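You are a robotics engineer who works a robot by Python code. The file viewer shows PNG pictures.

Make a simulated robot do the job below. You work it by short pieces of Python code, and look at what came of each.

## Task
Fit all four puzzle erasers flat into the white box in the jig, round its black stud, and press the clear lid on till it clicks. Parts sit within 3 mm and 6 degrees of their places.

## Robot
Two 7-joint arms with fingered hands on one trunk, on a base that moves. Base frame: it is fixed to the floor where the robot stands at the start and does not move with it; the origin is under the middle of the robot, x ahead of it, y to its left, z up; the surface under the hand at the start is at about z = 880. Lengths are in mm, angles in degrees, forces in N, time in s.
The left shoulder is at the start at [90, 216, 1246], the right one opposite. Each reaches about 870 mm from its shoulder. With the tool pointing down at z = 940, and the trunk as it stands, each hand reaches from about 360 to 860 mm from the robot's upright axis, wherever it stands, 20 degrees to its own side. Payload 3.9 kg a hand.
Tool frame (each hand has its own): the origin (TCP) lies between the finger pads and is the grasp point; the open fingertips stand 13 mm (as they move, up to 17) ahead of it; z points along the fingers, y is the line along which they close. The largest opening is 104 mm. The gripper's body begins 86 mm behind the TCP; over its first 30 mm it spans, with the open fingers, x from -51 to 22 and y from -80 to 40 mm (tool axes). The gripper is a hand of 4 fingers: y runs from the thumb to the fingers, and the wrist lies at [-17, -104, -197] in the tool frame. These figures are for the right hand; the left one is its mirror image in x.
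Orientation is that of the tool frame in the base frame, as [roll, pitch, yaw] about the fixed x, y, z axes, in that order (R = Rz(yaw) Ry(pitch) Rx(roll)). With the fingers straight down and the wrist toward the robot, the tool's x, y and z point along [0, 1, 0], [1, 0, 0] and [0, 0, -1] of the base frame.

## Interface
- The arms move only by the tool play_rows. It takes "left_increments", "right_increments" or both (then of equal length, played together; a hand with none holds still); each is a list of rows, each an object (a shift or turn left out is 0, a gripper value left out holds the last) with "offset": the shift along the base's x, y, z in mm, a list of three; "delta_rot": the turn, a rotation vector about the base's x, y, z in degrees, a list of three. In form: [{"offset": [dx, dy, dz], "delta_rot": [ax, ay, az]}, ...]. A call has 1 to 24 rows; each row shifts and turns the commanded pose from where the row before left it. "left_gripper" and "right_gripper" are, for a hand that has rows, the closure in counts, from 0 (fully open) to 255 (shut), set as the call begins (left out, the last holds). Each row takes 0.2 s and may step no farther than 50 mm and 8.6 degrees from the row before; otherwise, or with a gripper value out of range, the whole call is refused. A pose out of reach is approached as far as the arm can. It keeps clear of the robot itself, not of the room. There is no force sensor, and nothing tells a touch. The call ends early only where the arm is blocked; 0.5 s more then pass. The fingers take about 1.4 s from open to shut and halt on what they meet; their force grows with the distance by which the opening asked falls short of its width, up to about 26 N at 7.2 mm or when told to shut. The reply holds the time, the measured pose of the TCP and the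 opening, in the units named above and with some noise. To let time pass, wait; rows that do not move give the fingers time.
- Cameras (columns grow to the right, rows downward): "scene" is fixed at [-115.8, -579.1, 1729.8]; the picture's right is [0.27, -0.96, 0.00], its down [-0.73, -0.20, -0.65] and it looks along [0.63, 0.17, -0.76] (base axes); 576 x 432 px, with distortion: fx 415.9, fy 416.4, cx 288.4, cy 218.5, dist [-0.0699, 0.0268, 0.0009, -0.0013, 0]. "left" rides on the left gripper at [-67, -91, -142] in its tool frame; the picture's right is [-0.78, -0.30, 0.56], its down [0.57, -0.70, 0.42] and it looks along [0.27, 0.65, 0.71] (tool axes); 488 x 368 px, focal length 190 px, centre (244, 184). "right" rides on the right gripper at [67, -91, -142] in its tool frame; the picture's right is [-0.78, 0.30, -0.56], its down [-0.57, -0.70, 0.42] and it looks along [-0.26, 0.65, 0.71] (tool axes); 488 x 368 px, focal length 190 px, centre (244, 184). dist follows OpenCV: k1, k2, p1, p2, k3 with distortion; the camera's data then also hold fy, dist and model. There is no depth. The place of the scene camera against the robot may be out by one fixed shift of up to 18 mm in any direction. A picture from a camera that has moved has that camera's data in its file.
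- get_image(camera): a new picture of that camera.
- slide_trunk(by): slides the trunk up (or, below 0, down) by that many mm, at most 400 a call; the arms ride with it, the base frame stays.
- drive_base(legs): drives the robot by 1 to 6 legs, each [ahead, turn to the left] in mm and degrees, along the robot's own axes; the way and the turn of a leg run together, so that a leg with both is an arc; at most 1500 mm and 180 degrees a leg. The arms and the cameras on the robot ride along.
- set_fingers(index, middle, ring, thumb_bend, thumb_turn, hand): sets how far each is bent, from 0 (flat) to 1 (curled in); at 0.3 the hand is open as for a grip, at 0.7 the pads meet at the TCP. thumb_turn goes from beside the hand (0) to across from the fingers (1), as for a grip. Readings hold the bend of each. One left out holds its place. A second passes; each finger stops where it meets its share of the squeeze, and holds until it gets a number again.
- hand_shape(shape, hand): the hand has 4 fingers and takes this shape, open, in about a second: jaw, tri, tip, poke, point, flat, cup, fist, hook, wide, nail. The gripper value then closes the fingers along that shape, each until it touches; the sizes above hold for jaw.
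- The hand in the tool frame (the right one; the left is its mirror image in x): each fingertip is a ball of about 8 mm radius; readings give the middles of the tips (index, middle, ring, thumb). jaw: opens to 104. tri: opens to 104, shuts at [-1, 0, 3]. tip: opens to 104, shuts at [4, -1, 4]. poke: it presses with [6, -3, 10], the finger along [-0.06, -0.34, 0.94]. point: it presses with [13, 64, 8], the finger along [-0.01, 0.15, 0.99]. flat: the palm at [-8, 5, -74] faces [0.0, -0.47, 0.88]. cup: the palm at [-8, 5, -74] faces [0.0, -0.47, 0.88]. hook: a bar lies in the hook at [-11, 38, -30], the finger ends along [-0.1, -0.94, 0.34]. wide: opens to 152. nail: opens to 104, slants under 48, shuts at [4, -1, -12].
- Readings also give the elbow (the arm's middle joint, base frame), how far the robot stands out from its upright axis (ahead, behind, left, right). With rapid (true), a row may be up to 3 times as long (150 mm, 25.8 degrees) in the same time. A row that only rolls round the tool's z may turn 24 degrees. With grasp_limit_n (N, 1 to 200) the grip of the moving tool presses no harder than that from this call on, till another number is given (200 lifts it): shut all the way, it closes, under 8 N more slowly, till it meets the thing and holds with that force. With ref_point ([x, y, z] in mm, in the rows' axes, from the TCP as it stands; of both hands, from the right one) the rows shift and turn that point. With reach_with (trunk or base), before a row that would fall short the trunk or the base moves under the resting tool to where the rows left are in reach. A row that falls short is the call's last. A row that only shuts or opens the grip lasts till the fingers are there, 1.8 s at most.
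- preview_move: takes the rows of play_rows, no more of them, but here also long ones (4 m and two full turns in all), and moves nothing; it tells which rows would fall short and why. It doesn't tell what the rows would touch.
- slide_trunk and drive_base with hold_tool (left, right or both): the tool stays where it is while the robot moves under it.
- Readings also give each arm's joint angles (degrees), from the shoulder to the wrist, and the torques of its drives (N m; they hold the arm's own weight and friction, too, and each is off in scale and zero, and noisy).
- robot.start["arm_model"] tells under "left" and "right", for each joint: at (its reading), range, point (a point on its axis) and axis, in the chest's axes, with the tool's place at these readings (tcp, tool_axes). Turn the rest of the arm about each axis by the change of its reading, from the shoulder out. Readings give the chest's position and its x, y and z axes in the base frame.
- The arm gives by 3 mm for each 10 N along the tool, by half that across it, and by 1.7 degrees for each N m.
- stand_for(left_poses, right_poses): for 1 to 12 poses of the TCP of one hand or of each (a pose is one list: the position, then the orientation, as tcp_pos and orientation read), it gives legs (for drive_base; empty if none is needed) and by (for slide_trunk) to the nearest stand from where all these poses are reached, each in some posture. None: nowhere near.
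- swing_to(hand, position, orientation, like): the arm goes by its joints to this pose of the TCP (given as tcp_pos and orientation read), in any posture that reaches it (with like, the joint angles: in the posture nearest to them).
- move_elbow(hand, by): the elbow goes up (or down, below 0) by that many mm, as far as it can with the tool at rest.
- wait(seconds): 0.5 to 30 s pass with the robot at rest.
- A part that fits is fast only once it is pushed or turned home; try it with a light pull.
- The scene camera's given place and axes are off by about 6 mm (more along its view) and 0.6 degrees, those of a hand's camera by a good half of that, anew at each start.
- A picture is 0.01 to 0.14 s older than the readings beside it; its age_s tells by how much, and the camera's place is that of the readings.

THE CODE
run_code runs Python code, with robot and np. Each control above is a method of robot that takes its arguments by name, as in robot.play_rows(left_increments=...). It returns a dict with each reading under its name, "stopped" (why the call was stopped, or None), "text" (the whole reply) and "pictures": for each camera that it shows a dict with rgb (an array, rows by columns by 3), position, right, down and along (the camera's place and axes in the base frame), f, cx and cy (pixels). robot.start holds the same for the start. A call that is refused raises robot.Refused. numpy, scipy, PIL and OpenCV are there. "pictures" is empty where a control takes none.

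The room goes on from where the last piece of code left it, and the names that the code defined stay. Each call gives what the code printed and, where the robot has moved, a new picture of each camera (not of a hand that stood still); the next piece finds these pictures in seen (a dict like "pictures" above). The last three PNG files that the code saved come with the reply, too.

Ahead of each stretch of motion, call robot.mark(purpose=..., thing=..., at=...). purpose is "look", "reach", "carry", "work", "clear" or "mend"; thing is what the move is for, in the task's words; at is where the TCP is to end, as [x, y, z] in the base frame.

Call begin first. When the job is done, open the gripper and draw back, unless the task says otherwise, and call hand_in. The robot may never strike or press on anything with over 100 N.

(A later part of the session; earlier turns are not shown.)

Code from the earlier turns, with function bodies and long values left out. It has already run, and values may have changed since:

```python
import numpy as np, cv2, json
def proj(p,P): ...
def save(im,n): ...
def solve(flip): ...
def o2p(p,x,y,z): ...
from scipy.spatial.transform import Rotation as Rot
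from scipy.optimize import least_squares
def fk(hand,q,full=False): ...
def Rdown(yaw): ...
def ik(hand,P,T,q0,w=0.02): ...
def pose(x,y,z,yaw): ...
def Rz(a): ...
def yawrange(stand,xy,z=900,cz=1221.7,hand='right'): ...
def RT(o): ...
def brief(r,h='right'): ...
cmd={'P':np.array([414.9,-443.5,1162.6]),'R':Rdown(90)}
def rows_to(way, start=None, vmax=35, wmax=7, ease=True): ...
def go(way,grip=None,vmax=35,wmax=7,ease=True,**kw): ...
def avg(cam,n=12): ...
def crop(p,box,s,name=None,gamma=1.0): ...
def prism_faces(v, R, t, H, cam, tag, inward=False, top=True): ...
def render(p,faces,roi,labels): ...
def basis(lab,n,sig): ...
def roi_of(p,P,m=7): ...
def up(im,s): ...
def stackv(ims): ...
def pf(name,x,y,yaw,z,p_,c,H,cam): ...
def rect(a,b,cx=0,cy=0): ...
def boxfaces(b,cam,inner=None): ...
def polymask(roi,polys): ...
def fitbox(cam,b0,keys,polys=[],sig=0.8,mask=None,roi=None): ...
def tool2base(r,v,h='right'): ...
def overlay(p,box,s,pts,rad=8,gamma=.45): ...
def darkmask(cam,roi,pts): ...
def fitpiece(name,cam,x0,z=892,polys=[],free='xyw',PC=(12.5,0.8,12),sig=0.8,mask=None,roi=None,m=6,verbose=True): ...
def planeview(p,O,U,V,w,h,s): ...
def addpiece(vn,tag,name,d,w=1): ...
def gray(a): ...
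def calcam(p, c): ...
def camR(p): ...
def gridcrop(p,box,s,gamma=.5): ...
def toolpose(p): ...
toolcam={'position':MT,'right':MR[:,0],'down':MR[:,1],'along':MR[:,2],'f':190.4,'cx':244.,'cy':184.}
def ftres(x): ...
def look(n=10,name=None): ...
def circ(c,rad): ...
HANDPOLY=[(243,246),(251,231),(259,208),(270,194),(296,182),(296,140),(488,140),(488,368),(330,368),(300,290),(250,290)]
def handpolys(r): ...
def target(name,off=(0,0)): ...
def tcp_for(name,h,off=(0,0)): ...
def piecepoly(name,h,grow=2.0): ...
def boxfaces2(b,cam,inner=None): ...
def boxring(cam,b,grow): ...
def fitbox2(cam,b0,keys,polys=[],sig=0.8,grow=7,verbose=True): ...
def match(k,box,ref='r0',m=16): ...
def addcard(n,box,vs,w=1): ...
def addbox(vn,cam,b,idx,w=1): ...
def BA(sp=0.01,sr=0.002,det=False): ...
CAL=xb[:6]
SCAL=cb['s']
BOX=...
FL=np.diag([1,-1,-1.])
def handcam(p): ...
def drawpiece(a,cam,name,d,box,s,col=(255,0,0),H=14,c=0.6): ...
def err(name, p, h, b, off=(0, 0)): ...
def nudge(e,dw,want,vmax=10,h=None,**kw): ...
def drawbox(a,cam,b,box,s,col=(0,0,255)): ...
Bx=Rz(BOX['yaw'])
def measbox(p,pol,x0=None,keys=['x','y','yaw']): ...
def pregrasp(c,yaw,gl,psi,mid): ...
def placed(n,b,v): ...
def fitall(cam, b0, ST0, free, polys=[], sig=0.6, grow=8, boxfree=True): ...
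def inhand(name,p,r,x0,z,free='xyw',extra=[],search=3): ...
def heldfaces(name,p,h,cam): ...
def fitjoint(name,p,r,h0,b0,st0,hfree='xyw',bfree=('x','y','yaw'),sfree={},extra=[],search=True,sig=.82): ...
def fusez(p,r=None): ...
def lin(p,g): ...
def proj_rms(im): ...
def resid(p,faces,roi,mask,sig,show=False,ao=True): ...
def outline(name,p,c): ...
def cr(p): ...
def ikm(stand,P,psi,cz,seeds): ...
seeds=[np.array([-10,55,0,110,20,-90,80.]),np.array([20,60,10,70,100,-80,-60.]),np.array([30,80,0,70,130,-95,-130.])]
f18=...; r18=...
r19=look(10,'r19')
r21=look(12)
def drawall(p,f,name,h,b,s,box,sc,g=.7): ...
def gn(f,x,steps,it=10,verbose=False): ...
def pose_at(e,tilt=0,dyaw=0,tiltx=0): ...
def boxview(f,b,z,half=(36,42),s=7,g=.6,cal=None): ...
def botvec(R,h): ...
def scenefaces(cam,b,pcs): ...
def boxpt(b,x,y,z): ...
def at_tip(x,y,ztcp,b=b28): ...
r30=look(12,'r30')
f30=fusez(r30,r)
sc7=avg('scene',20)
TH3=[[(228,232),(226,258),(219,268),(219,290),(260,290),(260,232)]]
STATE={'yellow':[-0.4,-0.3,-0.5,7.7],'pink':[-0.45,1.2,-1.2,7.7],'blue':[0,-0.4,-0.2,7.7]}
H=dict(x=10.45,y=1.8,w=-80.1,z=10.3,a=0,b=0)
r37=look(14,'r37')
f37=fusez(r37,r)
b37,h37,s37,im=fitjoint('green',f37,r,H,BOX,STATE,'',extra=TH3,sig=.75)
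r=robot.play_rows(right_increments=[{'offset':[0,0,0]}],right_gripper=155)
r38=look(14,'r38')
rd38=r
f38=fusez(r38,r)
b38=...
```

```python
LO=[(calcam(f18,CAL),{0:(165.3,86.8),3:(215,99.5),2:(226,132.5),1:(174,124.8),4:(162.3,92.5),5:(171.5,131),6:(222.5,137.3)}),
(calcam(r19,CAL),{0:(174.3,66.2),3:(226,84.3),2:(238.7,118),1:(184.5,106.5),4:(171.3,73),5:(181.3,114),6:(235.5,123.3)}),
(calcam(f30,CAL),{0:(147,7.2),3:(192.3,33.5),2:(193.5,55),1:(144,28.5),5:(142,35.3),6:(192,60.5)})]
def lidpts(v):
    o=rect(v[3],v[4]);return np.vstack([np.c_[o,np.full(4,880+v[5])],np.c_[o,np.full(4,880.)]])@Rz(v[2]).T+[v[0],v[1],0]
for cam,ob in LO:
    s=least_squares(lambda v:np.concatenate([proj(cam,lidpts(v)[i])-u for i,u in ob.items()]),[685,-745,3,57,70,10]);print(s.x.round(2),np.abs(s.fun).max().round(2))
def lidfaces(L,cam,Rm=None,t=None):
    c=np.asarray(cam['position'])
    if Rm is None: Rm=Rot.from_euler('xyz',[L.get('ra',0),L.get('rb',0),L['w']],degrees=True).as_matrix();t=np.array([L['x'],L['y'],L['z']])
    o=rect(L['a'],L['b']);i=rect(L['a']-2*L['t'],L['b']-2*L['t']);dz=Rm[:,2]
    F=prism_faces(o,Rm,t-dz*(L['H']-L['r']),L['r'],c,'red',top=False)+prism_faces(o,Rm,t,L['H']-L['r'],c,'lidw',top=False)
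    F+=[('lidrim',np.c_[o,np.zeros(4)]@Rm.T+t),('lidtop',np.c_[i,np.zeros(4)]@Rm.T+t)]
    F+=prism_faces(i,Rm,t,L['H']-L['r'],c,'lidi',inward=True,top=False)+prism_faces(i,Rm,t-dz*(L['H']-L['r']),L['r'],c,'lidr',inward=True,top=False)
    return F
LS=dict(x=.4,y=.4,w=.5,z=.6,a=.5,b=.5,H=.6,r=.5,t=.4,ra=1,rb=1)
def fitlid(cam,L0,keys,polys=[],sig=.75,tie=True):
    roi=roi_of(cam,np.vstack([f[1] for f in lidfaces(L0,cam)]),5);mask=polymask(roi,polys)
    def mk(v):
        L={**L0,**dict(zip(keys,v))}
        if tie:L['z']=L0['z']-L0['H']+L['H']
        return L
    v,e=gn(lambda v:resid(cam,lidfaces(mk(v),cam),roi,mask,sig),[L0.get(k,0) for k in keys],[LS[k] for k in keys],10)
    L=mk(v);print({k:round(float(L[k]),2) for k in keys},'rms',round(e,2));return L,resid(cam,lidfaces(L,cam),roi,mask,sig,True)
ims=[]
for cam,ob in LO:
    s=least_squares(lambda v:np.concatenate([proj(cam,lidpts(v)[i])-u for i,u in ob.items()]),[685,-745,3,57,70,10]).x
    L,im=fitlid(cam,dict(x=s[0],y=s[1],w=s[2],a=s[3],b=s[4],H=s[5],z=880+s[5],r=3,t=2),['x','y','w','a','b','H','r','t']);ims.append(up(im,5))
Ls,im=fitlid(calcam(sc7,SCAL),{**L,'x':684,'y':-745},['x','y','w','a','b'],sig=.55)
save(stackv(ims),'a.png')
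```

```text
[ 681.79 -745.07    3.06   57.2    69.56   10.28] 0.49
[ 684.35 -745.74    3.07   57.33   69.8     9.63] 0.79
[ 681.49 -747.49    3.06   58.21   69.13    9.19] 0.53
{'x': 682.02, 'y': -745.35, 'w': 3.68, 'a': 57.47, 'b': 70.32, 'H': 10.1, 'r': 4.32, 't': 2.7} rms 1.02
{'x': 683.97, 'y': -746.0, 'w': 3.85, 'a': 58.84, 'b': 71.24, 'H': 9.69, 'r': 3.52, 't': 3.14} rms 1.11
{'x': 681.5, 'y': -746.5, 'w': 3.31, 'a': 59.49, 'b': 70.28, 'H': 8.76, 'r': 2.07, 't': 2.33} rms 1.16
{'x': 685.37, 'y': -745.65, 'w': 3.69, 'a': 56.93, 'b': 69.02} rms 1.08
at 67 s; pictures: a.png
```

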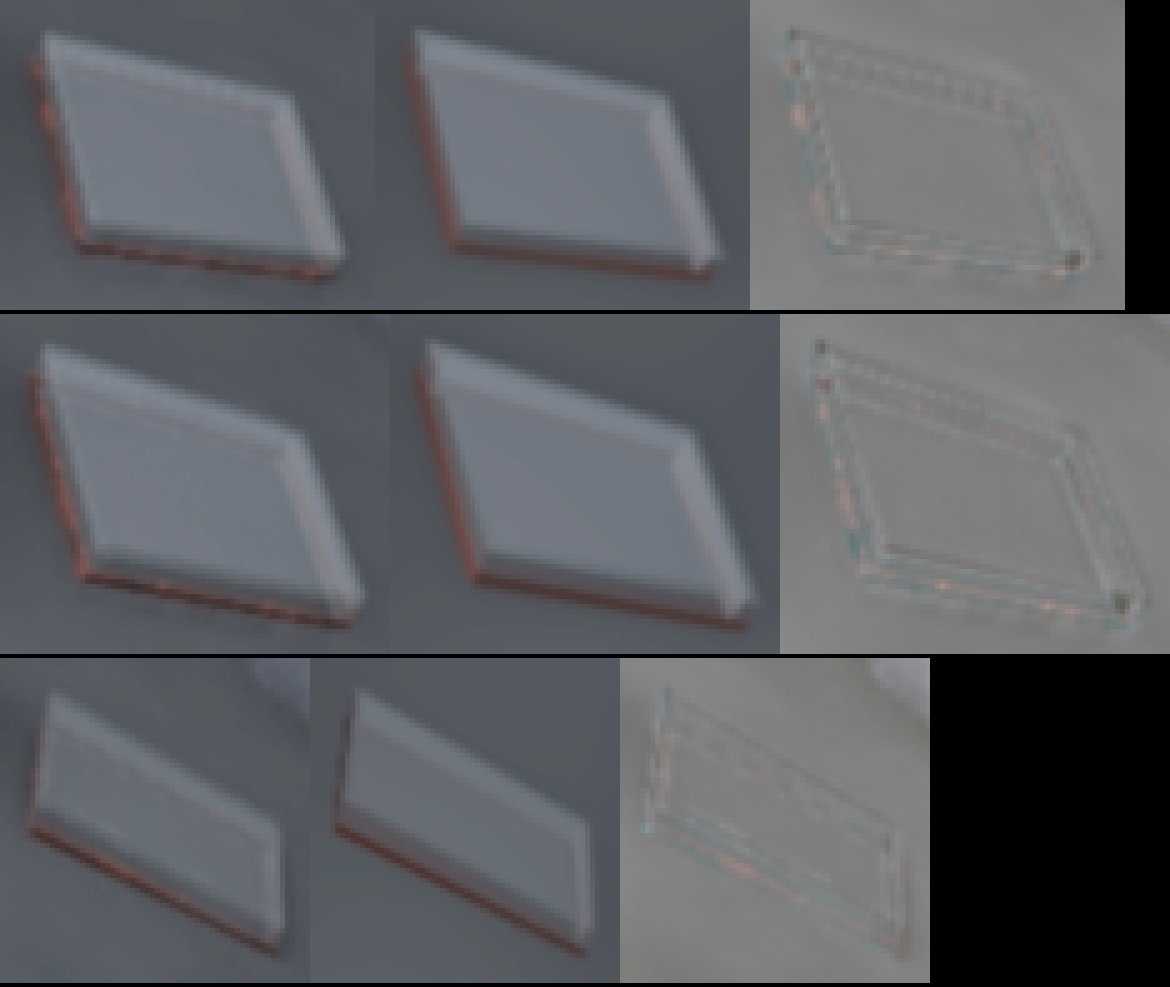

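```python
tasks={'lid':((683,-746,898),93.5),'lidup':((683,-746,930),93.5),'box':((423,-533,908),70),'boxup':((423,-533,935),70),'press':((423,-533,900),90),'press2':((423,-533,900),110)}
for d,th in [(170,0),(190,0),(210,0),(230,0),(200,8),(230,8)]:
    t=np.radians(th);st=(d,0,0) if th==0 else (d/t*np.sin(t),d/t*(1-np.cos(t)),th)
    out={k:ikm(st,P,psi,1222,seeds) for k,(P,psi) in tasks.items()}
    print(d,th,{k:int(round(v[0])) for k,v in out.items()},out['lid'][1].round(),out['box'][1].round())
print(robot.stand_for(right_poses=[[*P,180,0,psi] for P,psi in tasks.values()])['text'])
```

```text
170 0 {'lid': 6, 'lidup': 2, 'box': 0, 'boxup': 0, 'press': 0, 'press2': 0} [ 34.  68. -11.  28.  91. -61. -54.] [-47.  22.  40. 137.  47. -68.   1.]
190 0 {'lid': 0, 'lidup': 0, 'box': 1, 'boxup': 2, 'press': 0, 'press2': 0} [ 31.  66.   2.  29.  82. -65. -56.] [-60.  29.  40. 138.  53. -56.   6.]
210 0 {'lid': 0, 'lidup': 0, 'box': 5, 'boxup': 7, 'press': 0, 'press2': 0} [ 19.  70.   0.  41.  92. -63. -50.] [-60.  25.  42. 138.  57. -58.  -0.]
230 0 {'lid': 0, 'lidup': 0, 'box': 8, 'boxup': 11, 'press': 0, 'press2': 0} [ 10.  73.   2.  48.  97. -61. -49.] [-60.  21.  45. 138.  60. -60.  -6.]
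200 8 {'lid': 4, 'lidup': 0, 'box': 0, 'boxup': 0, 'press': 0, 'press2': 0} [ 15.  72.  13.  28.  89. -66. -59.] [-56.  12.  52. 136.  58. -65.  -9.]
230 8 {'lid': 0, 'lidup': 0, 'box': 0, 'boxup': 0, 'press': 0, 'press2': 0} [  7.  69.  29.  35.  80. -70. -59.] [-60.   9.  54. 136.  63. -63. -13.]
legs: [[0.0, -14.0], [309.2, 0.0], [0.0, 14.0]]
by: -100.0
at 67 s; pictures: scene
```

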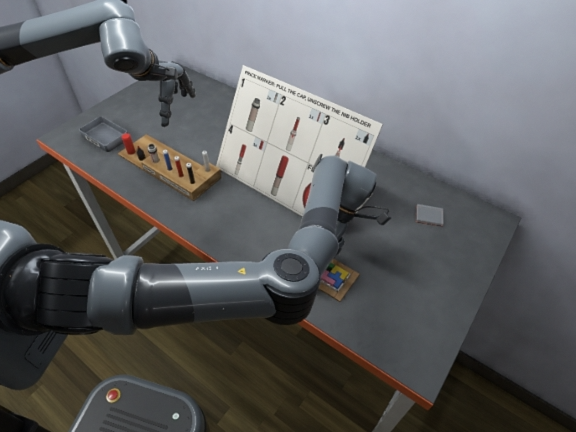

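```python
way=[(cmd['P']+[0,0,22],cmd['R']),((425,-570,935),Rdown(205)),((440,-670,940),Rdown(145)),((483,-745,938),Rdown(93.5))]
pv_=robot.preview_move(right_increments=rows_to(way,wmax=8.4));print(pv_['text'])
robot.mark(purpose='reach',thing='clear lid',at=[683,-745,898])
r=go(way,wmax=8.4)
r=robot.hand_shape(shape='tri',hand='right');brief(r)
sc9=avg('scene',16);crop(sc9,(300,245,365,305),14,'a.png',.7)
print(r['text'])
```

```text
every row is in reach
right fingertips at the last pose, as now bent (base frame): [[508.0, -733.0, 952.0], [480.0, -756.0, 994.0], [479.0, -775.0, 1002.0], [452.0, -747.0, 952.0]]
t 71.1 stopped None pos [482.6, -744.2, 938.1] ori [179.9, 0.0, 93.2] open 41.7 tips [[9.0, 27.4, -12.5], [-11.4, -3.3, -46.3], [-30.0, -6.9, -54.6], [-0.1, -29.6, -12.9]] elbow [156.7, -501.8, 1208.0] q [29.6, 86.5, -39.1, 44.1, 125.3, -54.8, -50.4] chest [-0.4, -0.5, 1216.8]
t 72.0 stopped None pos [482.9, -744.3, 938.5] ori [179.8, 0.2, 93.4] open 92.5 tips [[12.2, 58.0, 3.6], [-10.7, 54.8, 4.0], [-30.0, -6.9, -54.6], [0.2, -58.9, 0.6]] elbow [158.8, -502.4, 1211.4] q [29.6, 86.6, -39.0, 44.1, 125.3, -54.9, -50.6] chest [-0.1, -0.6, 1216.8]
t: 72.0
left_tcp_pos: [597.6, -106.1, 1158.0]
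left_orientation: [179.9, 0.0, 90.0]
left_opening: 103.7
left_shape: jaw
left_bend: [0.3, 0.3, 0.3, 0.3, 0.98]
left_fingertips: [[-12.0, 59.1, 2.7], [10.9, 60.1, 3.9], [35.2, 59.3, -1.0], [0.9, -60.5, 0.7]]
left_joint angles: [101.8, 29.7, -68.6, 72.0, -111.1, 84.2, -116.3]
left_joint torques: [11.12, 6.57, 5.29, -3.42, 0.03, -0.06, 0.01]
left_elbow: [369.9, 227.6, 1319.2]
right_tcp_pos: [482.9, -744.3, 938.5]
right_orientation: [179.8, 0.2, 93.4]
right_opening: 92.5
right_shape: tri
right_bend: [0.31, 0.34, 0.95, 0.29, 0.98]
right_fingertips: [[12.2, 58.0, 3.6], [-10.7, 54.8, 4.0], [-30.0, -6.9, -54.6], [0.2, -58.9, 0.6]]
right_joint angles: [29.6, 86.6, -39.0, 44.1, 125.3, -54.9, -50.6]
right_joint torques: [9.61, 16.77, 7.44, -0.71, -0.2, 0.54, 0.06]
right_elbow: [158.8, -502.4, 1211.4]
trunk travel left (down, up): [-670.0, 270.0]
robot x, y, heading: [-0.6, 1.2, 0.1]
stands out: [675.0, 235.0, 301.0, 816.0]
chest position: [-0.1, -0.6, 1216.8]
chest axes: [[1.0, 0.0, -0.0002], [0.0, 1.0, 0.0003], [0.0002, -0.0003, 1.0]]
at 72 s; pictures: scene, right, a.png
```

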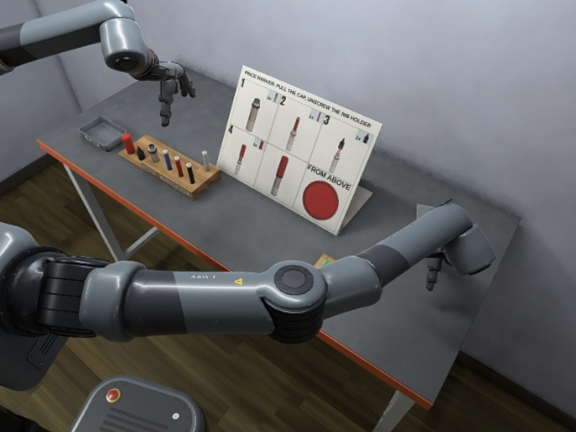

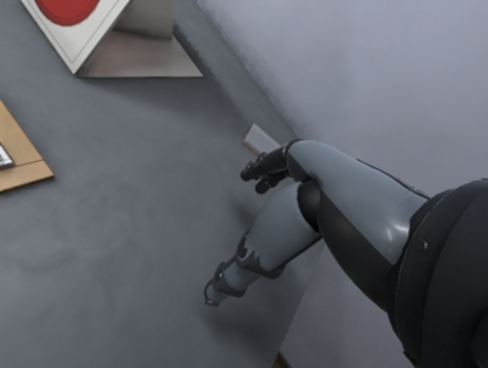

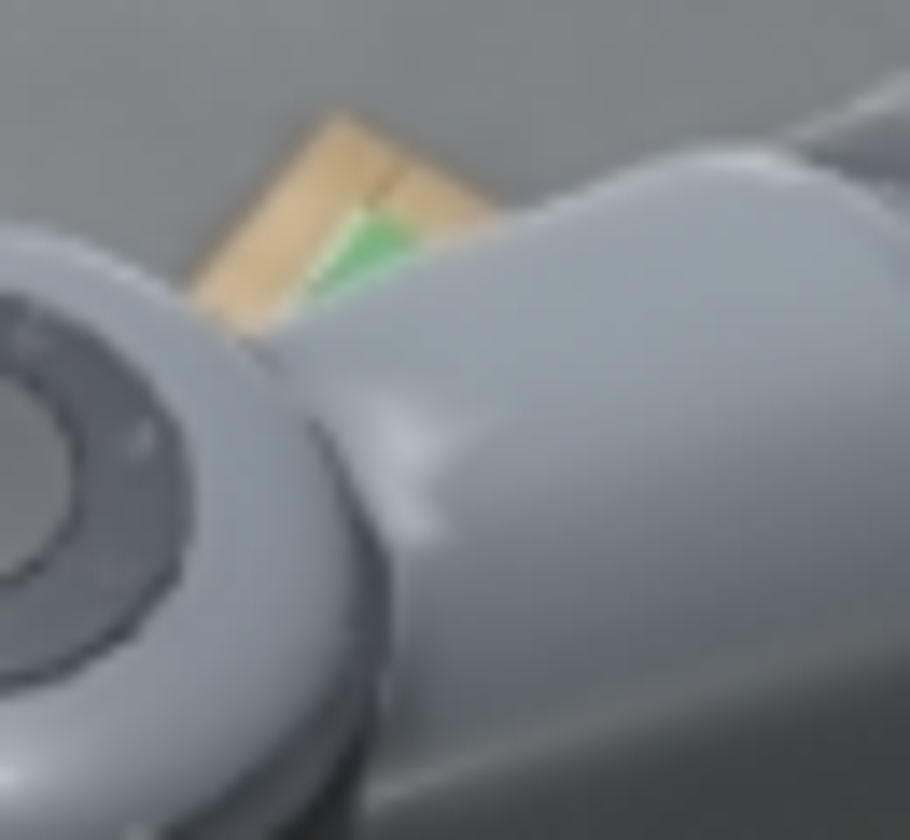

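```python
r=robot.drive_base(legs=[[200,0]]);brief(r);print(r['robot x, y, heading'],r['left_tcp_pos'])
r39=look(10);rd39=r
P,T=toolpose(r39);P=(P+np.array(r['right_tcp_pos']))/2
cmd['P']=P.copy();cmd['R']=Rz(Rot.from_matrix(T).as_euler('xyz',degrees=True)[2]-93.4)@Rdown(93.5)
LID=dict(x=683,y=-746,w=3.4,a=57.2,b=69.7,H=10,z=890,r=3.5,t=2.6)
TH4=[[(200,310),(203,285),(215,262),(236,235),(260,230),(260,310)],[(238,160),(238,198),(275,198),(275,160)]]
L,im=fitlid(calcam(r39,CAL),LID,['x','y','w'],[HANDPOLY]+TH4);save(up(im,4),'a.png')
```

```text
t 74.3 stopped None pos [676.3, -745.4, 940.2] ori [179.8, 0.2, 93.4] open 101.2 tips [[12.2, 58.0, 3.6], [-10.6, 59.4, 4.3], [-30.0, -6.9, -54.6], [0.0, -59.7, 1.3]] elbow [353.0, -501.7, 1208.1] q [29.6, 86.5, -39.0, 44.1, 125.3, -54.9, -50.5] chest [194.2, -0.6, 1217.7]
[197.0, -2.2, -0.0] [791.6, -105.1, 1157.4]
tool [ 677.08 -746.07  939.31] [179.8    0.16  93.34] cmd [ 483. -745.  938.]
{'x': 682.94, 'y': -747.35, 'w': 3.86} rms 1.35
at 74 s; pictures: scene, right, left, a.png
```

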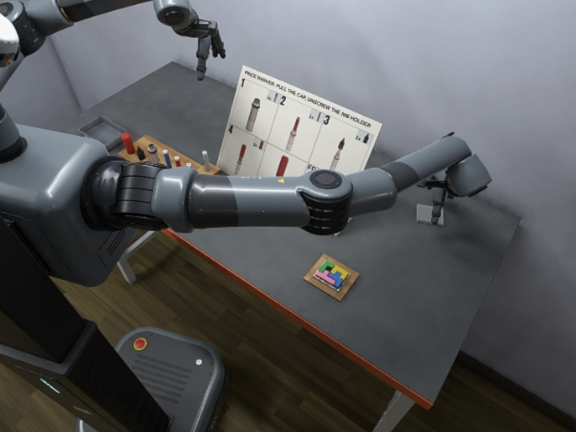

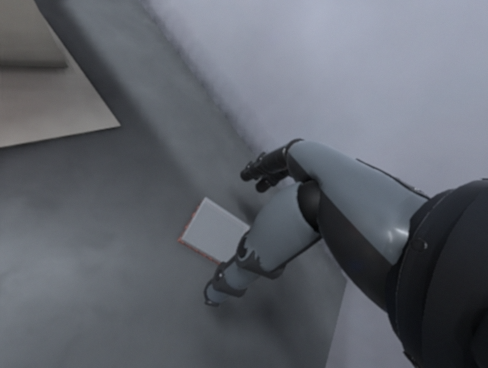

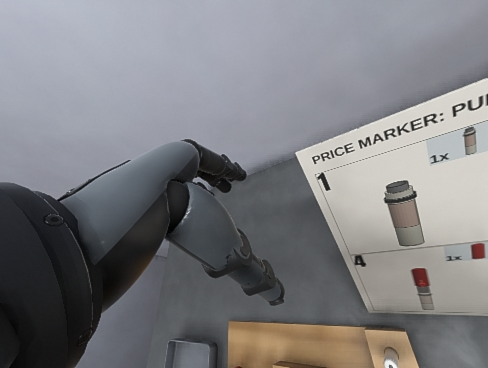

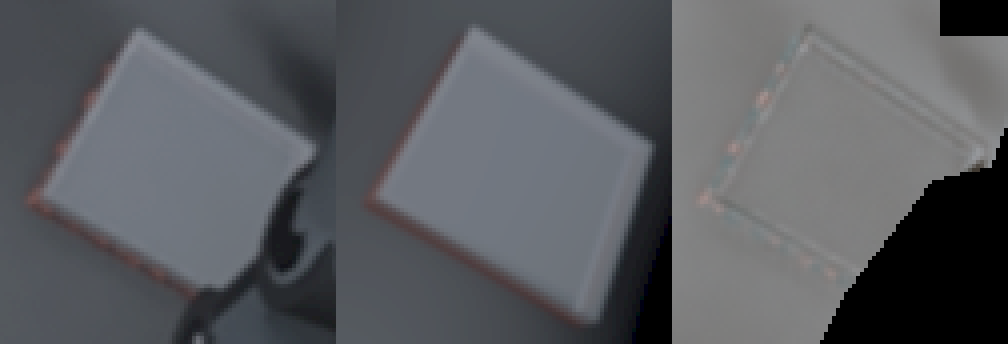

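```python
r=go([(cmd['P']+[5.6,-1.2,-18],Rz(0.3)@cmd['R']),(cmd['P']+[5.6,-1.2,-40.5],Rz(0.3)@cmd['R'])],grip=80,vmax=12)
r40=look(12);rd40=r
def lidpolys(r):
    tc=calcam(toolcam,CAL);t=np.array(r['right_fingertips']);hull=lambda P:cv2.convexHull(np.array(P,np.float32))[:,0]
    i,m,th=proj(tc,t[0]),proj(tc,t[1]),proj(tc,t[3])
    return [HANDPOLY,hull(circ(i,9)+circ(m,9)+circ((290,155),16)+circ((290,185),10)),hull(circ(th,13)+circ(th+[2,10],14)+circ((255,255),22)+circ((262,275),20))]
LH=dict(LID,x=0,y=0,w=-90,z=890-899.3)
L40,im=fitlid(handcam(r40),LH,['x','y','w'],lidpolys(r));L40z,_=fitlid(handcam(r40),L40,['x','y','w','z'],lidpolys(r),tie=False)
save(up(im,4),'b.png');crop(r40,(180,160,300,300),7,'a.png',.7)
```

```text
t 75.7 stopped None pos [682.0, -745.6, 898.1] ori [179.8, 0.1, 93.4] open 68.6 tips [[11.3, 41.6, 4.2], [-11.4, 41.6, 3.4], [-29.7, -6.6, -56.7], [-0.1, -40.2, 4.0]] elbow [381.1, -490.0, 1179.9] q [33.0, 78.4, -37.9, 33.9, 121.4, -55.8, -55.6] chest [194.7, -0.7, 1217.8]
tool [ 683.36 -747.49  897.41] [179.86   0.07  93.39] cmd [ 682.29 -746.94  899.25]
{'x': -0.46, 'y': -0.78, 'w': -90.0} rms 1.35
{'x': -0.78, 'y': -1.92, 'w': -89.93, 'z': -11.08} rms 1.32
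at 76 s; pictures: scene, right, b.png, a.png
```

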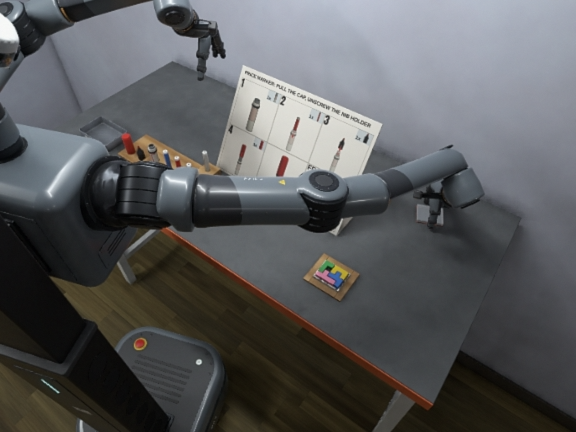

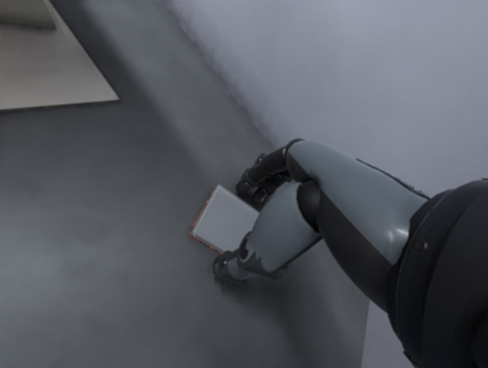

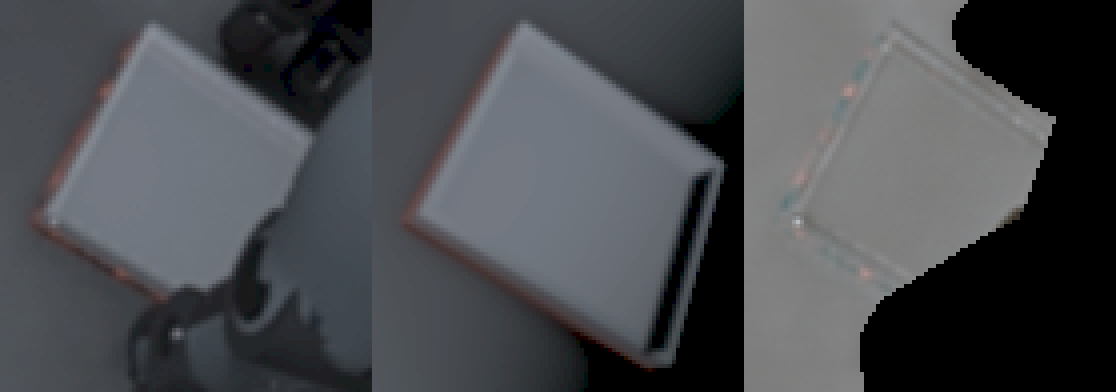

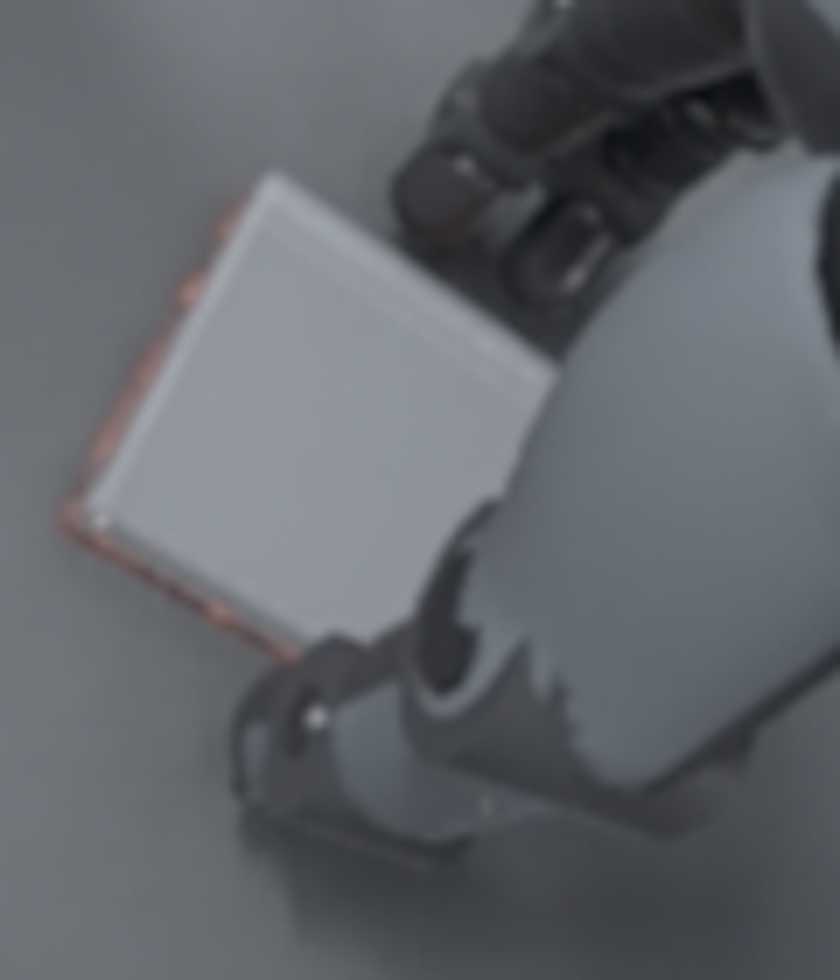

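```python
r=go([(cmd['P']+[0.3,0,-4.6],cmd['R'])],vmax=2.5,ease=False);tq0=r['right_joint torques']
r41=look(12);rd41=r
r=robot.play_rows(right_increments=[{'offset':[0,0,0]}],right_gripper=255,grasp_limit_n=6);brief(r);print(rd40['right_joint torques'],tq0,r['right_joint torques'])
r42=look(12);rd42=r
L42,im=fitlid(handcam(r42),dict(L40,z=-4.5),['x','y','w'],lidpolys(r));L42z,_=fitlid(handcam(r42),L42,['x','y','w','z'],lidpolys(r),tie=False)
save(np.hstack([crop(p,(185,160,285,295),6,None,.6) for p in (r41,r42)]),'a.png')
```

```text
t 76.4 stopped None pos [681.5, -746.7, 893.3] ori [179.8, 0.2, 93.4] open 69.5 tips [[10.8, 42.8, 3.5], [-10.8, 42.4, 4.0], [-29.3, -7.3, -54.4], [0.0, -43.2, 3.1]] elbow [382.4, -490.1, 1175.7] q [33.1, 77.8, -37.7, 33.2, 121.2, -55.7, -56.1] chest [194.6, -0.7, 1217.8]
tool [ 683.06 -746.66  893.46] [179.83   0.08  93.41] cmd [ 682.59 -746.94  894.65]
t 77.7 stopped None pos [681.2, -746.9, 893.4] ori [179.8, 0.2, 93.4] open 53.3 tips [[10.5, 34.6, 3.8], [-11.3, 35.2, 3.2], [-30.6, -7.3, -55.0], [0.3, -36.0, 2.8]] elbow [382.4, -490.1, 1175.7] q [33.1, 77.8, -37.7, 33.2, 121.2, -55.7, -56.1] chest [194.6, -0.7, 1217.8]
[10.24, 17.06, 5.97, 0.14, -0.25, 0.58, 0.11] [10.14, 17.06, 5.86, 0.41, -0.16, 0.55, 0.12] [10.49, 16.41, 6.12, -0.01, -0.18, 0.49, 0.06]
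tool [ 682.68 -746.91  893.53] [179.85   0.08  93.38] cmd [ 682.59 -746.94  894.65]
{'x': -0.41, 'y': -0.46, 'w': -90.81} rms 1.04
{'x': -0.79, 'y': -1.56, 'w': -90.73, 'z': -6.44} rms 0.98
at 78 s; pictures: scene, right, a.png
```

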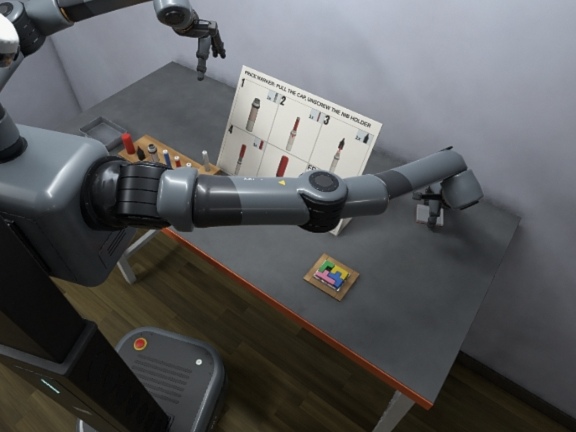

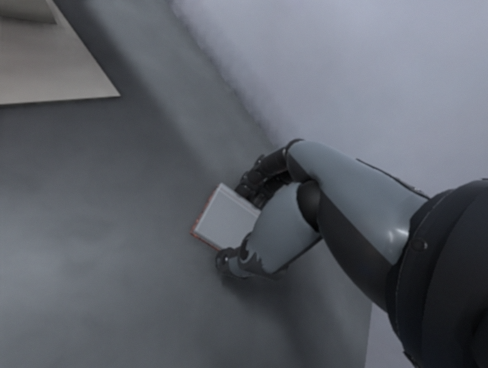

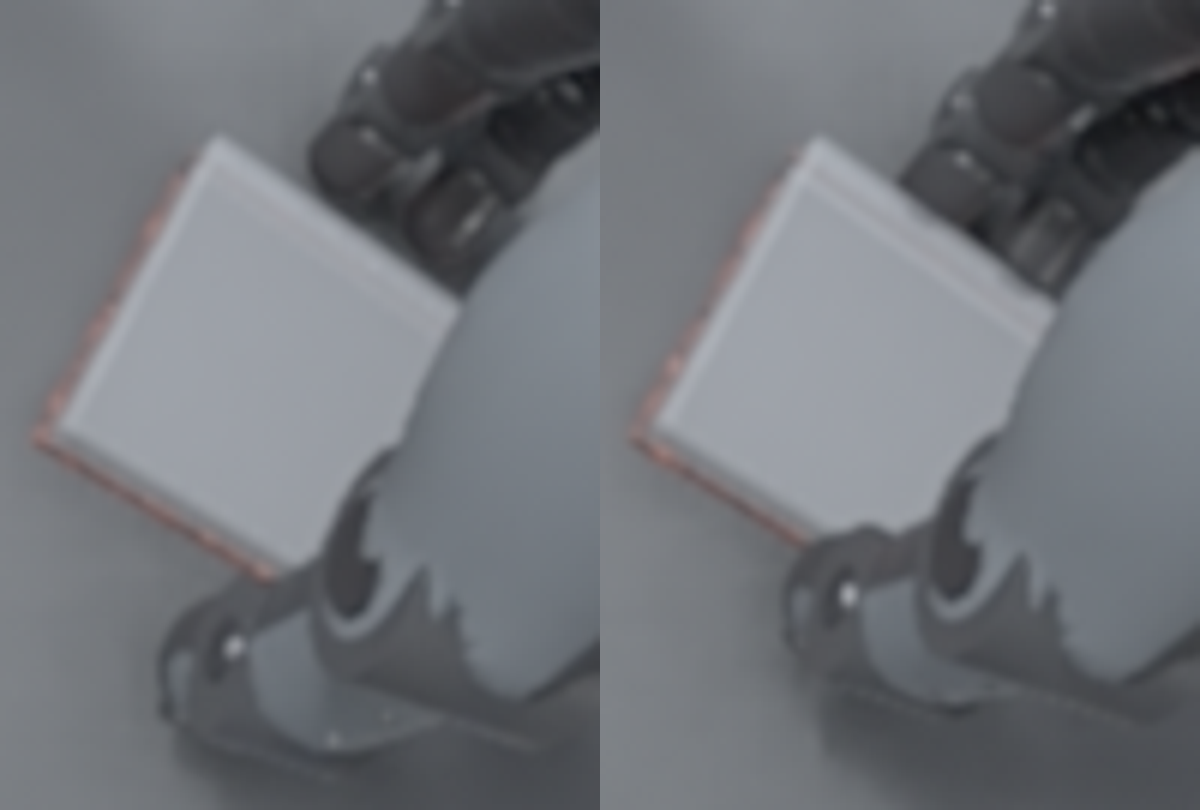

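```python
robot.mark(purpose='carry',thing='clear lid',at=[423,-533,905])
r=go([(cmd['P']+[0,0,40],cmd['R'])],vmax=8,ease=False)
r43=look(12);rd43=r
L43,im=fitlid(handcam(r43),dict(L42,z=-4.5),['x','y','w'],lidpolys(r));L43z,_=fitlid(handcam(r43),L43,['x','y','w','z','ra','rb'],lidpolys(r),tie=False)
_=fitlid(handcam(r42),L42,['x','y','w','z','ra','rb'],lidpolys(rd42),tie=False)
save(np.hstack([crop(p,(185,160,285,295),6,None,.6) for p in (r42,r43)]),'a.png')
```

```text
t 79.1 stopped None pos [682.8, -745.5, 933.2] ori [179.9, 0.1, 93.8] open 52.3 tips [[9.4, 34.5, 4.3], [-10.7, 34.0, 3.6], [-29.4, -4.8, -63.8], [0.3, -36.0, 2.8]] elbow [363.2, -499.0, 1199.2] q [31.6, 83.3, -37.2, 40.0, 121.7, -56.8, -51.9] chest [194.3, -0.6, 1217.8]
tool [ 682.98 -746.98  933.37] [179.86   0.13  93.78] cmd [ 682.59 -746.94  934.65]
{'x': -0.6, 'y': -0.24, 'w': -90.44} rms 1.28
{'x': -0.93, 'y': -1.22, 'w': -90.59, 'z': -5.91, 'ra': -0.77, 'rb': 0.38} rms 1.21
{'x': -0.59, 'y': -1.01, 'w': -90.92, 'z': -5.4, 'ra': -0.38, 'rb': 0.58} rms 0.98
at 79 s; pictures: scene, right, a.png
```

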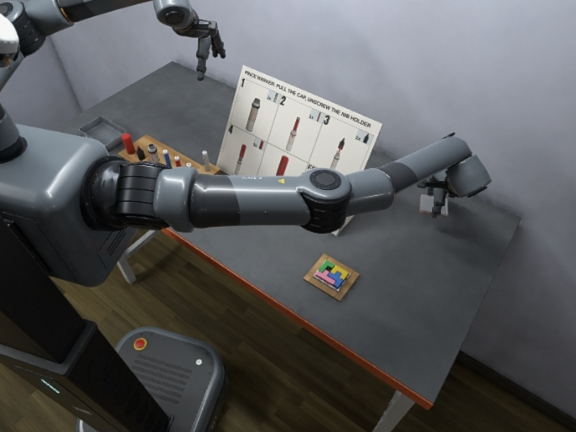

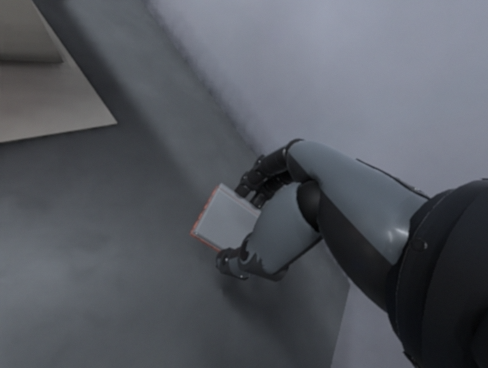

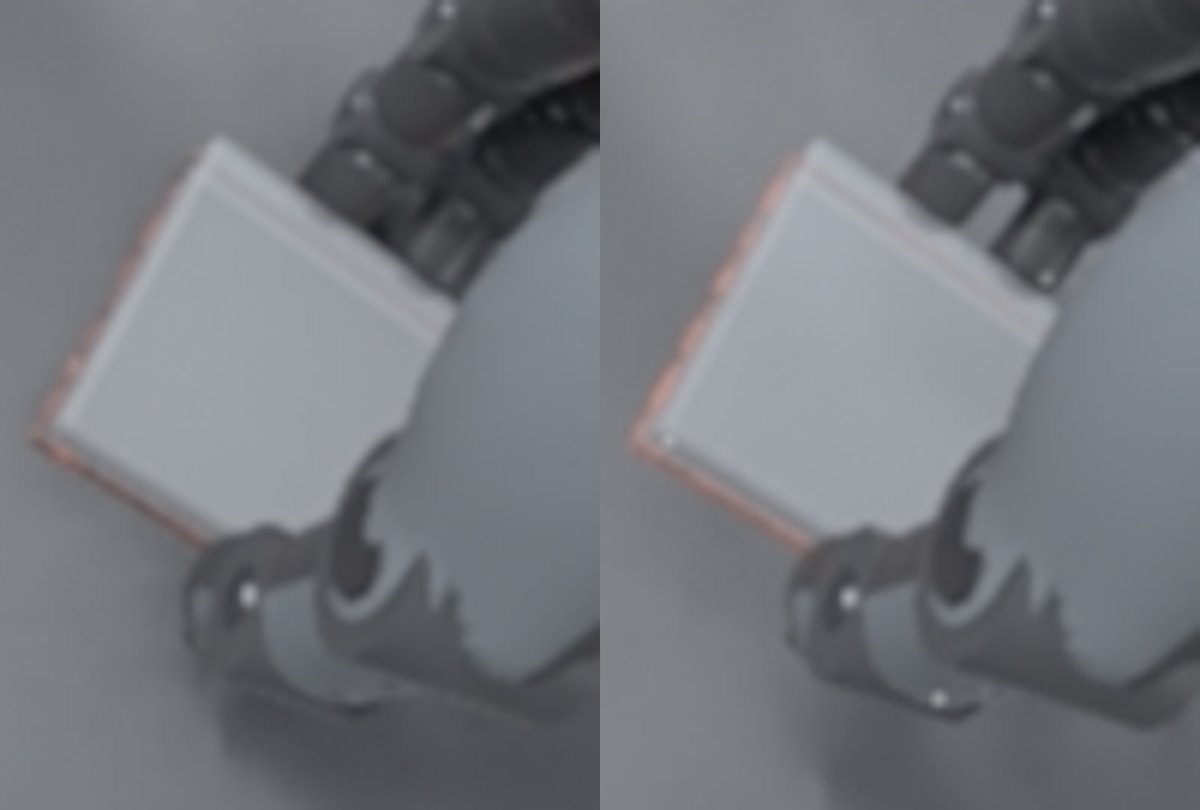

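```python
r=robot.drive_base(legs=[[-170,0]]);brief(r);print(r['robot x, y, heading'])
p_=look(4);P,T=toolpose(p_);P=(P+np.array(r['right_tcp_pos']))/2
yaw=(Rot.from_matrix(T).as_euler('xyz',degrees=True)[2]+r['right_orientation'][2])/2
cmd['P']=P.copy();cmd['R']=Rdown(yaw)
LH=dict(x=-0.4,y=0.05,w=-90.6,z=-4.0,a=57.0,b=69.5,H=9.7,r=3.5,t=2.6)
BOX.update(x=423.0,y=-533.0,yaw=-19.95)
psi=BOX['yaw']-LH['w'];xy=np.array([BOX['x'],BOX['y']])-(Rz(psi)@[LH['x'],LH['y'],0])[:2];print(xy,psi)
way=[((xy[0]+12,xy[1]-35,936),Rdown(psi+3)),((*xy,922),Rdown(psi))]
pv_=robot.preview_move(right_increments=rows_to(way+[((*xy,900),Rdown(psi))]));print(pv_['text'])
if 'every row is in reach' in pv_['text']:
    r=go(way,vmax=30)
    r44=look(14,'r44');rd44=r;f44=fusez(r44,r)
    crop(r44,(165,160,285,295),7,'a.png',.7)
```

```text
t 81.0 stopped None pos [510.7, -746.2, 933.9] ori [179.8, 0.1, 93.8] open 52.3 tips [[9.4, 34.5, 4.3], [-10.7, 34.0, 3.6], [-29.4, -4.8, -63.8], [0.3, -36.0, 2.8]] elbow [194.4, -497.0, 1198.7] q [31.7, 83.3, -37.2, 39.9, 121.7, -56.8, -51.9] chest [23.0, 0.2, 1217.1]
[23.5, 0.9, 0.0]
tool [ 510.33 -747.78  933.29] [179.87   0.07  93.76] cmd [ 682.59 -746.94  934.65]
[ 423.17971076 -532.63916203] 70.64999999999999
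every row is in reach
right fingertips at the last pose, as now bent (base frame): [[459.0, -534.0, 896.0], [452.0, -554.0, 896.0], [409.0, -559.0, 964.0], [391.0, -521.0, 897.0]]
t 83.3 stopped None pos [424.4, -531.6, 921.1] ori [179.8, -0.1, 70.9] open 52.1 tips [[9.4, 34.5, 4.3], [-10.7, 34.0, 3.6], [-29.4, -4.8, -63.8], [0.3, -36.0, 2.8]] elbow [189.0, -401.0, 1421.2] q [-28.2, 147.0, -24.4, 121.1, 158.7, 12.9, -8.4] chest [24.6, -0.9, 1217.0]
tool [ 424.3  -531.66  921.3 ] [179.73   0.05  70.9 ] cmd [ 423.18 -532.64  922.  ]
at 83 s; pictures: scene, right, left, a.png
```

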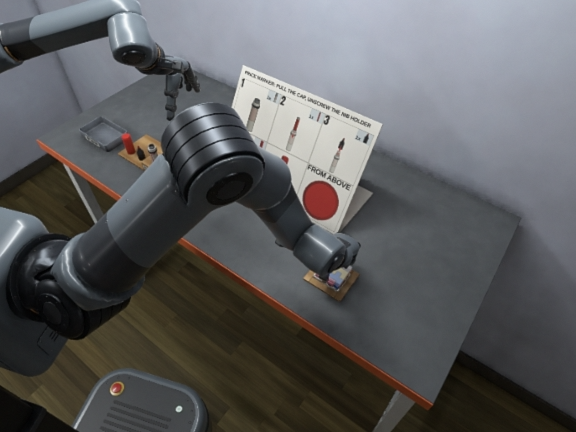

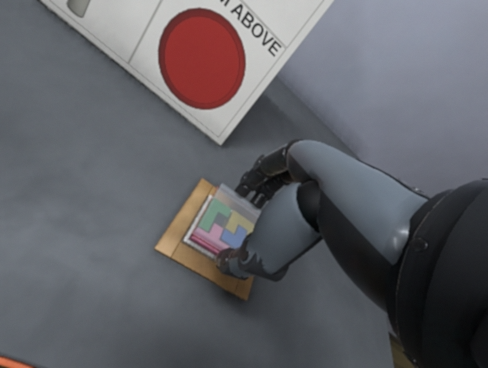

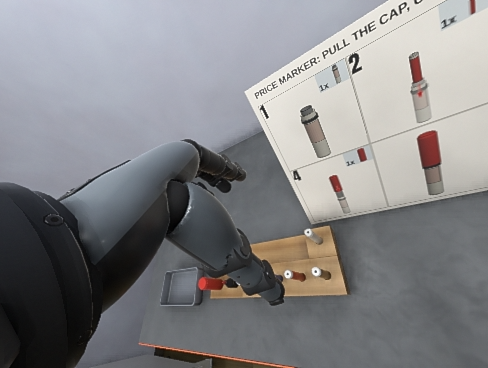

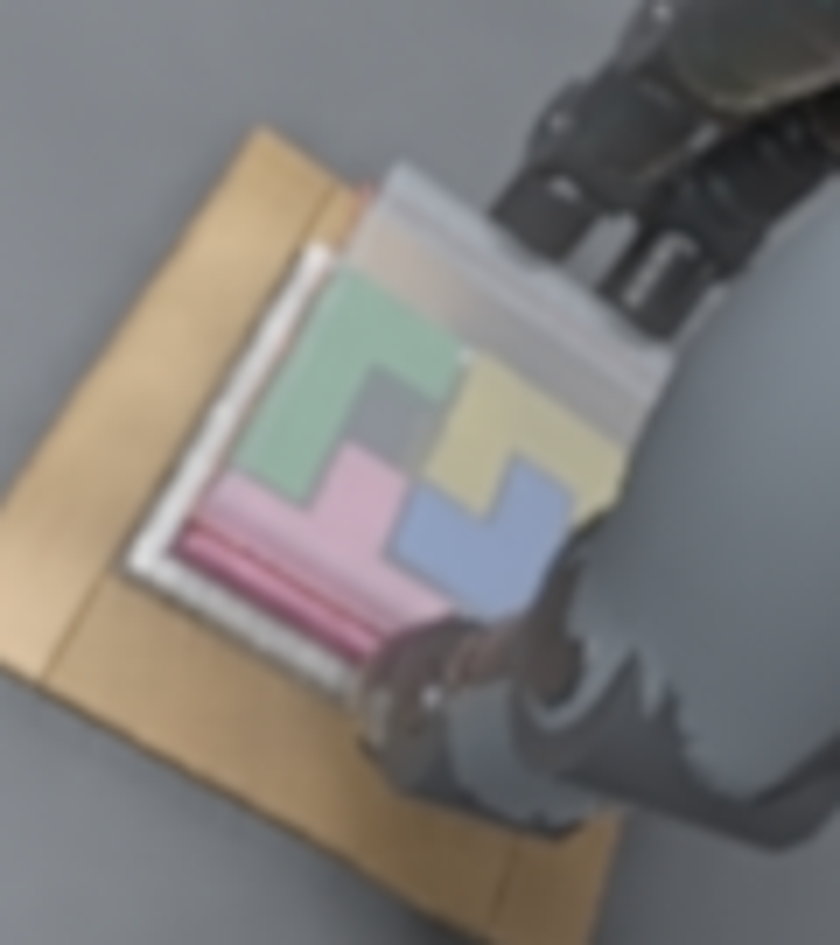

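```python
TH5=[[(228,236),(226,262),(219,272),(219,290),(260,290),(260,236)]]
b38,_,s38,_=fitjoint(None,f38,rd38,{},b38,STATE,'',('x','y','yaw'),{n:[0,1,2] for n in STATE},extra=TH5,sig=.75,search=False)
STATE={n:list(s38[n][:4]) for n in s38}
def heldlid(p,h):
    P,T=toolpose(p);return T@FL@Rot.from_euler('xyz',[h.get('ra',0),h.get('rb',0),h['w']],degrees=True).as_matrix(),P+T@FL@np.array([h['x'],h['y'],h['z']])
def lidring(p,h,cam,grow,dz):
    Rm,t=heldlid(p,h);return proj(cam,np.c_[rect(h['a']+2*grow,h['b']+2*grow),np.full(4,-dz)]@Rm.T+t)
def fitunder(f,r,h,b0):
    cam=calcam(f,CAL);hull=lambda P:cv2.convexHull(np.array(P,np.float32))[:,0]
    ring=boxring(cam,b0,7);roi=(int(ring[:,0].min()),int(ring[:,1].min())-2,min(int(ring[:,0].max())+1,275),int(ring[:,1].max())+1)
    base=polymask(roi,lidpolys(r))&~polymask(roi,[ring])
    outer=hull(np.vstack([lidring(f,h,cam,1.8,0),lidring(f,h,cam,1.8,h['H'])]))
    mo=base&polymask(roi,[outer]);mi=base&~polymask(roi,[lidring(f,h,cam,-4.5,0)])&~polymask(roi,[lidring(f,h,cam,-4.5,h['H'])])
    F=lambda v:[q for q in scenefaces(cam,{**b0,'x':v[0],'y':v[1],'yaw':v[2]},{n:placed(n,{**b0,'x':v[0],'y':v[1],'yaw':v[2]},STATE[n]) for n in STATE}) if not q[0].startswith('jig')]
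    out=[];ims=[]
    for m in (mo,mi):
        g=lambda v:resid(cam,F(v),roi,m,.75)
        v0=min(([b0['x']+dx,b0['y']+dy,b0['yaw']] for dx in(-2,-1,0,1,2) for dy in(-2,-1,0,1,2)),key=lambda v:np.sum(g(v)**2))
        v,e=gn(g,v0,[.35,.35,.5]);b={**b0,'x':v[0],'y':v[1],'yaw':v[2]};out.append(b);ims.append(up(resid(cam,F(v),roi,m,.75,True),4))
        print(np.round(v,2),round(e,2),end=' ');liderr(f,h,b)
    return out,stackv(ims)
def liderr(f,h,b):
    Rm,t=heldlid(f,h);e=Rz(-b['yaw'])@(t-Rm[:,2]*h['H']-[b['x'],b['y'],b['z']]);dw=np.degrees(np.arctan2(Rm[1,0],Rm[0,0]))-b['yaw']
    print('lid bottom',e.round(2),'dyaw',round(dw,2),'tilt',np.degrees(Rz(-b['yaw'])@Rm[:,2])[:2].round(2));return e,dw
def drawlid(p,f,h,b,box,sc,g=.7):
    a=crop(p,box,sc,None,g).copy();cam=calcam(f,CAL);drawbox(a,cam,b,box[:2],sc)
    for dz,col in((0,(255,255,0)),(h['H'],(255,0,0))):
        cv2.polylines(a,[np.round(((lidring(f,h,cam,0,dz)-box[:2]+.5)*sc-.5)*8).astype(np.int32)],True,col,1,cv2.LINE_AA,3)
    return a
(bo,bi),im=fitunder(f44,rd44,LH,BOX);save(im,'b.png');save(drawlid(r44,f44,LH,bo,(175,172,275,275),9),'a.png')
```

```text
box {'x': 423.89, 'y': -532.59, 'yaw': -19.74} held {} {'yellow': [-0.18, -0.35, -0.54, 7.7, 0.0, 0.0], 'pink': [-3.77, 0.58, 5.0, 7.7, 0.0, 0.0], 'blue': [0.06, 0.18, -1.36, 7.7, 0.0, 0.0], 'green': [-0.73, 0.2, -1.74, 7.7, 0.0, 0.0]} rms 2.8
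[ 422.82 -532.35  -19.96] 5.26 lid bottom [ 1.17  0.74 17.49] dyaw 0.27 tilt [-0.27  0.05]
[ 422.8  -533.48  -18.87] 2.74 lid bottom [ 0.85  1.79 17.49] dyaw -0.82 tilt [-0.27  0.05]
at 83 s; pictures: b.png, a.png
```

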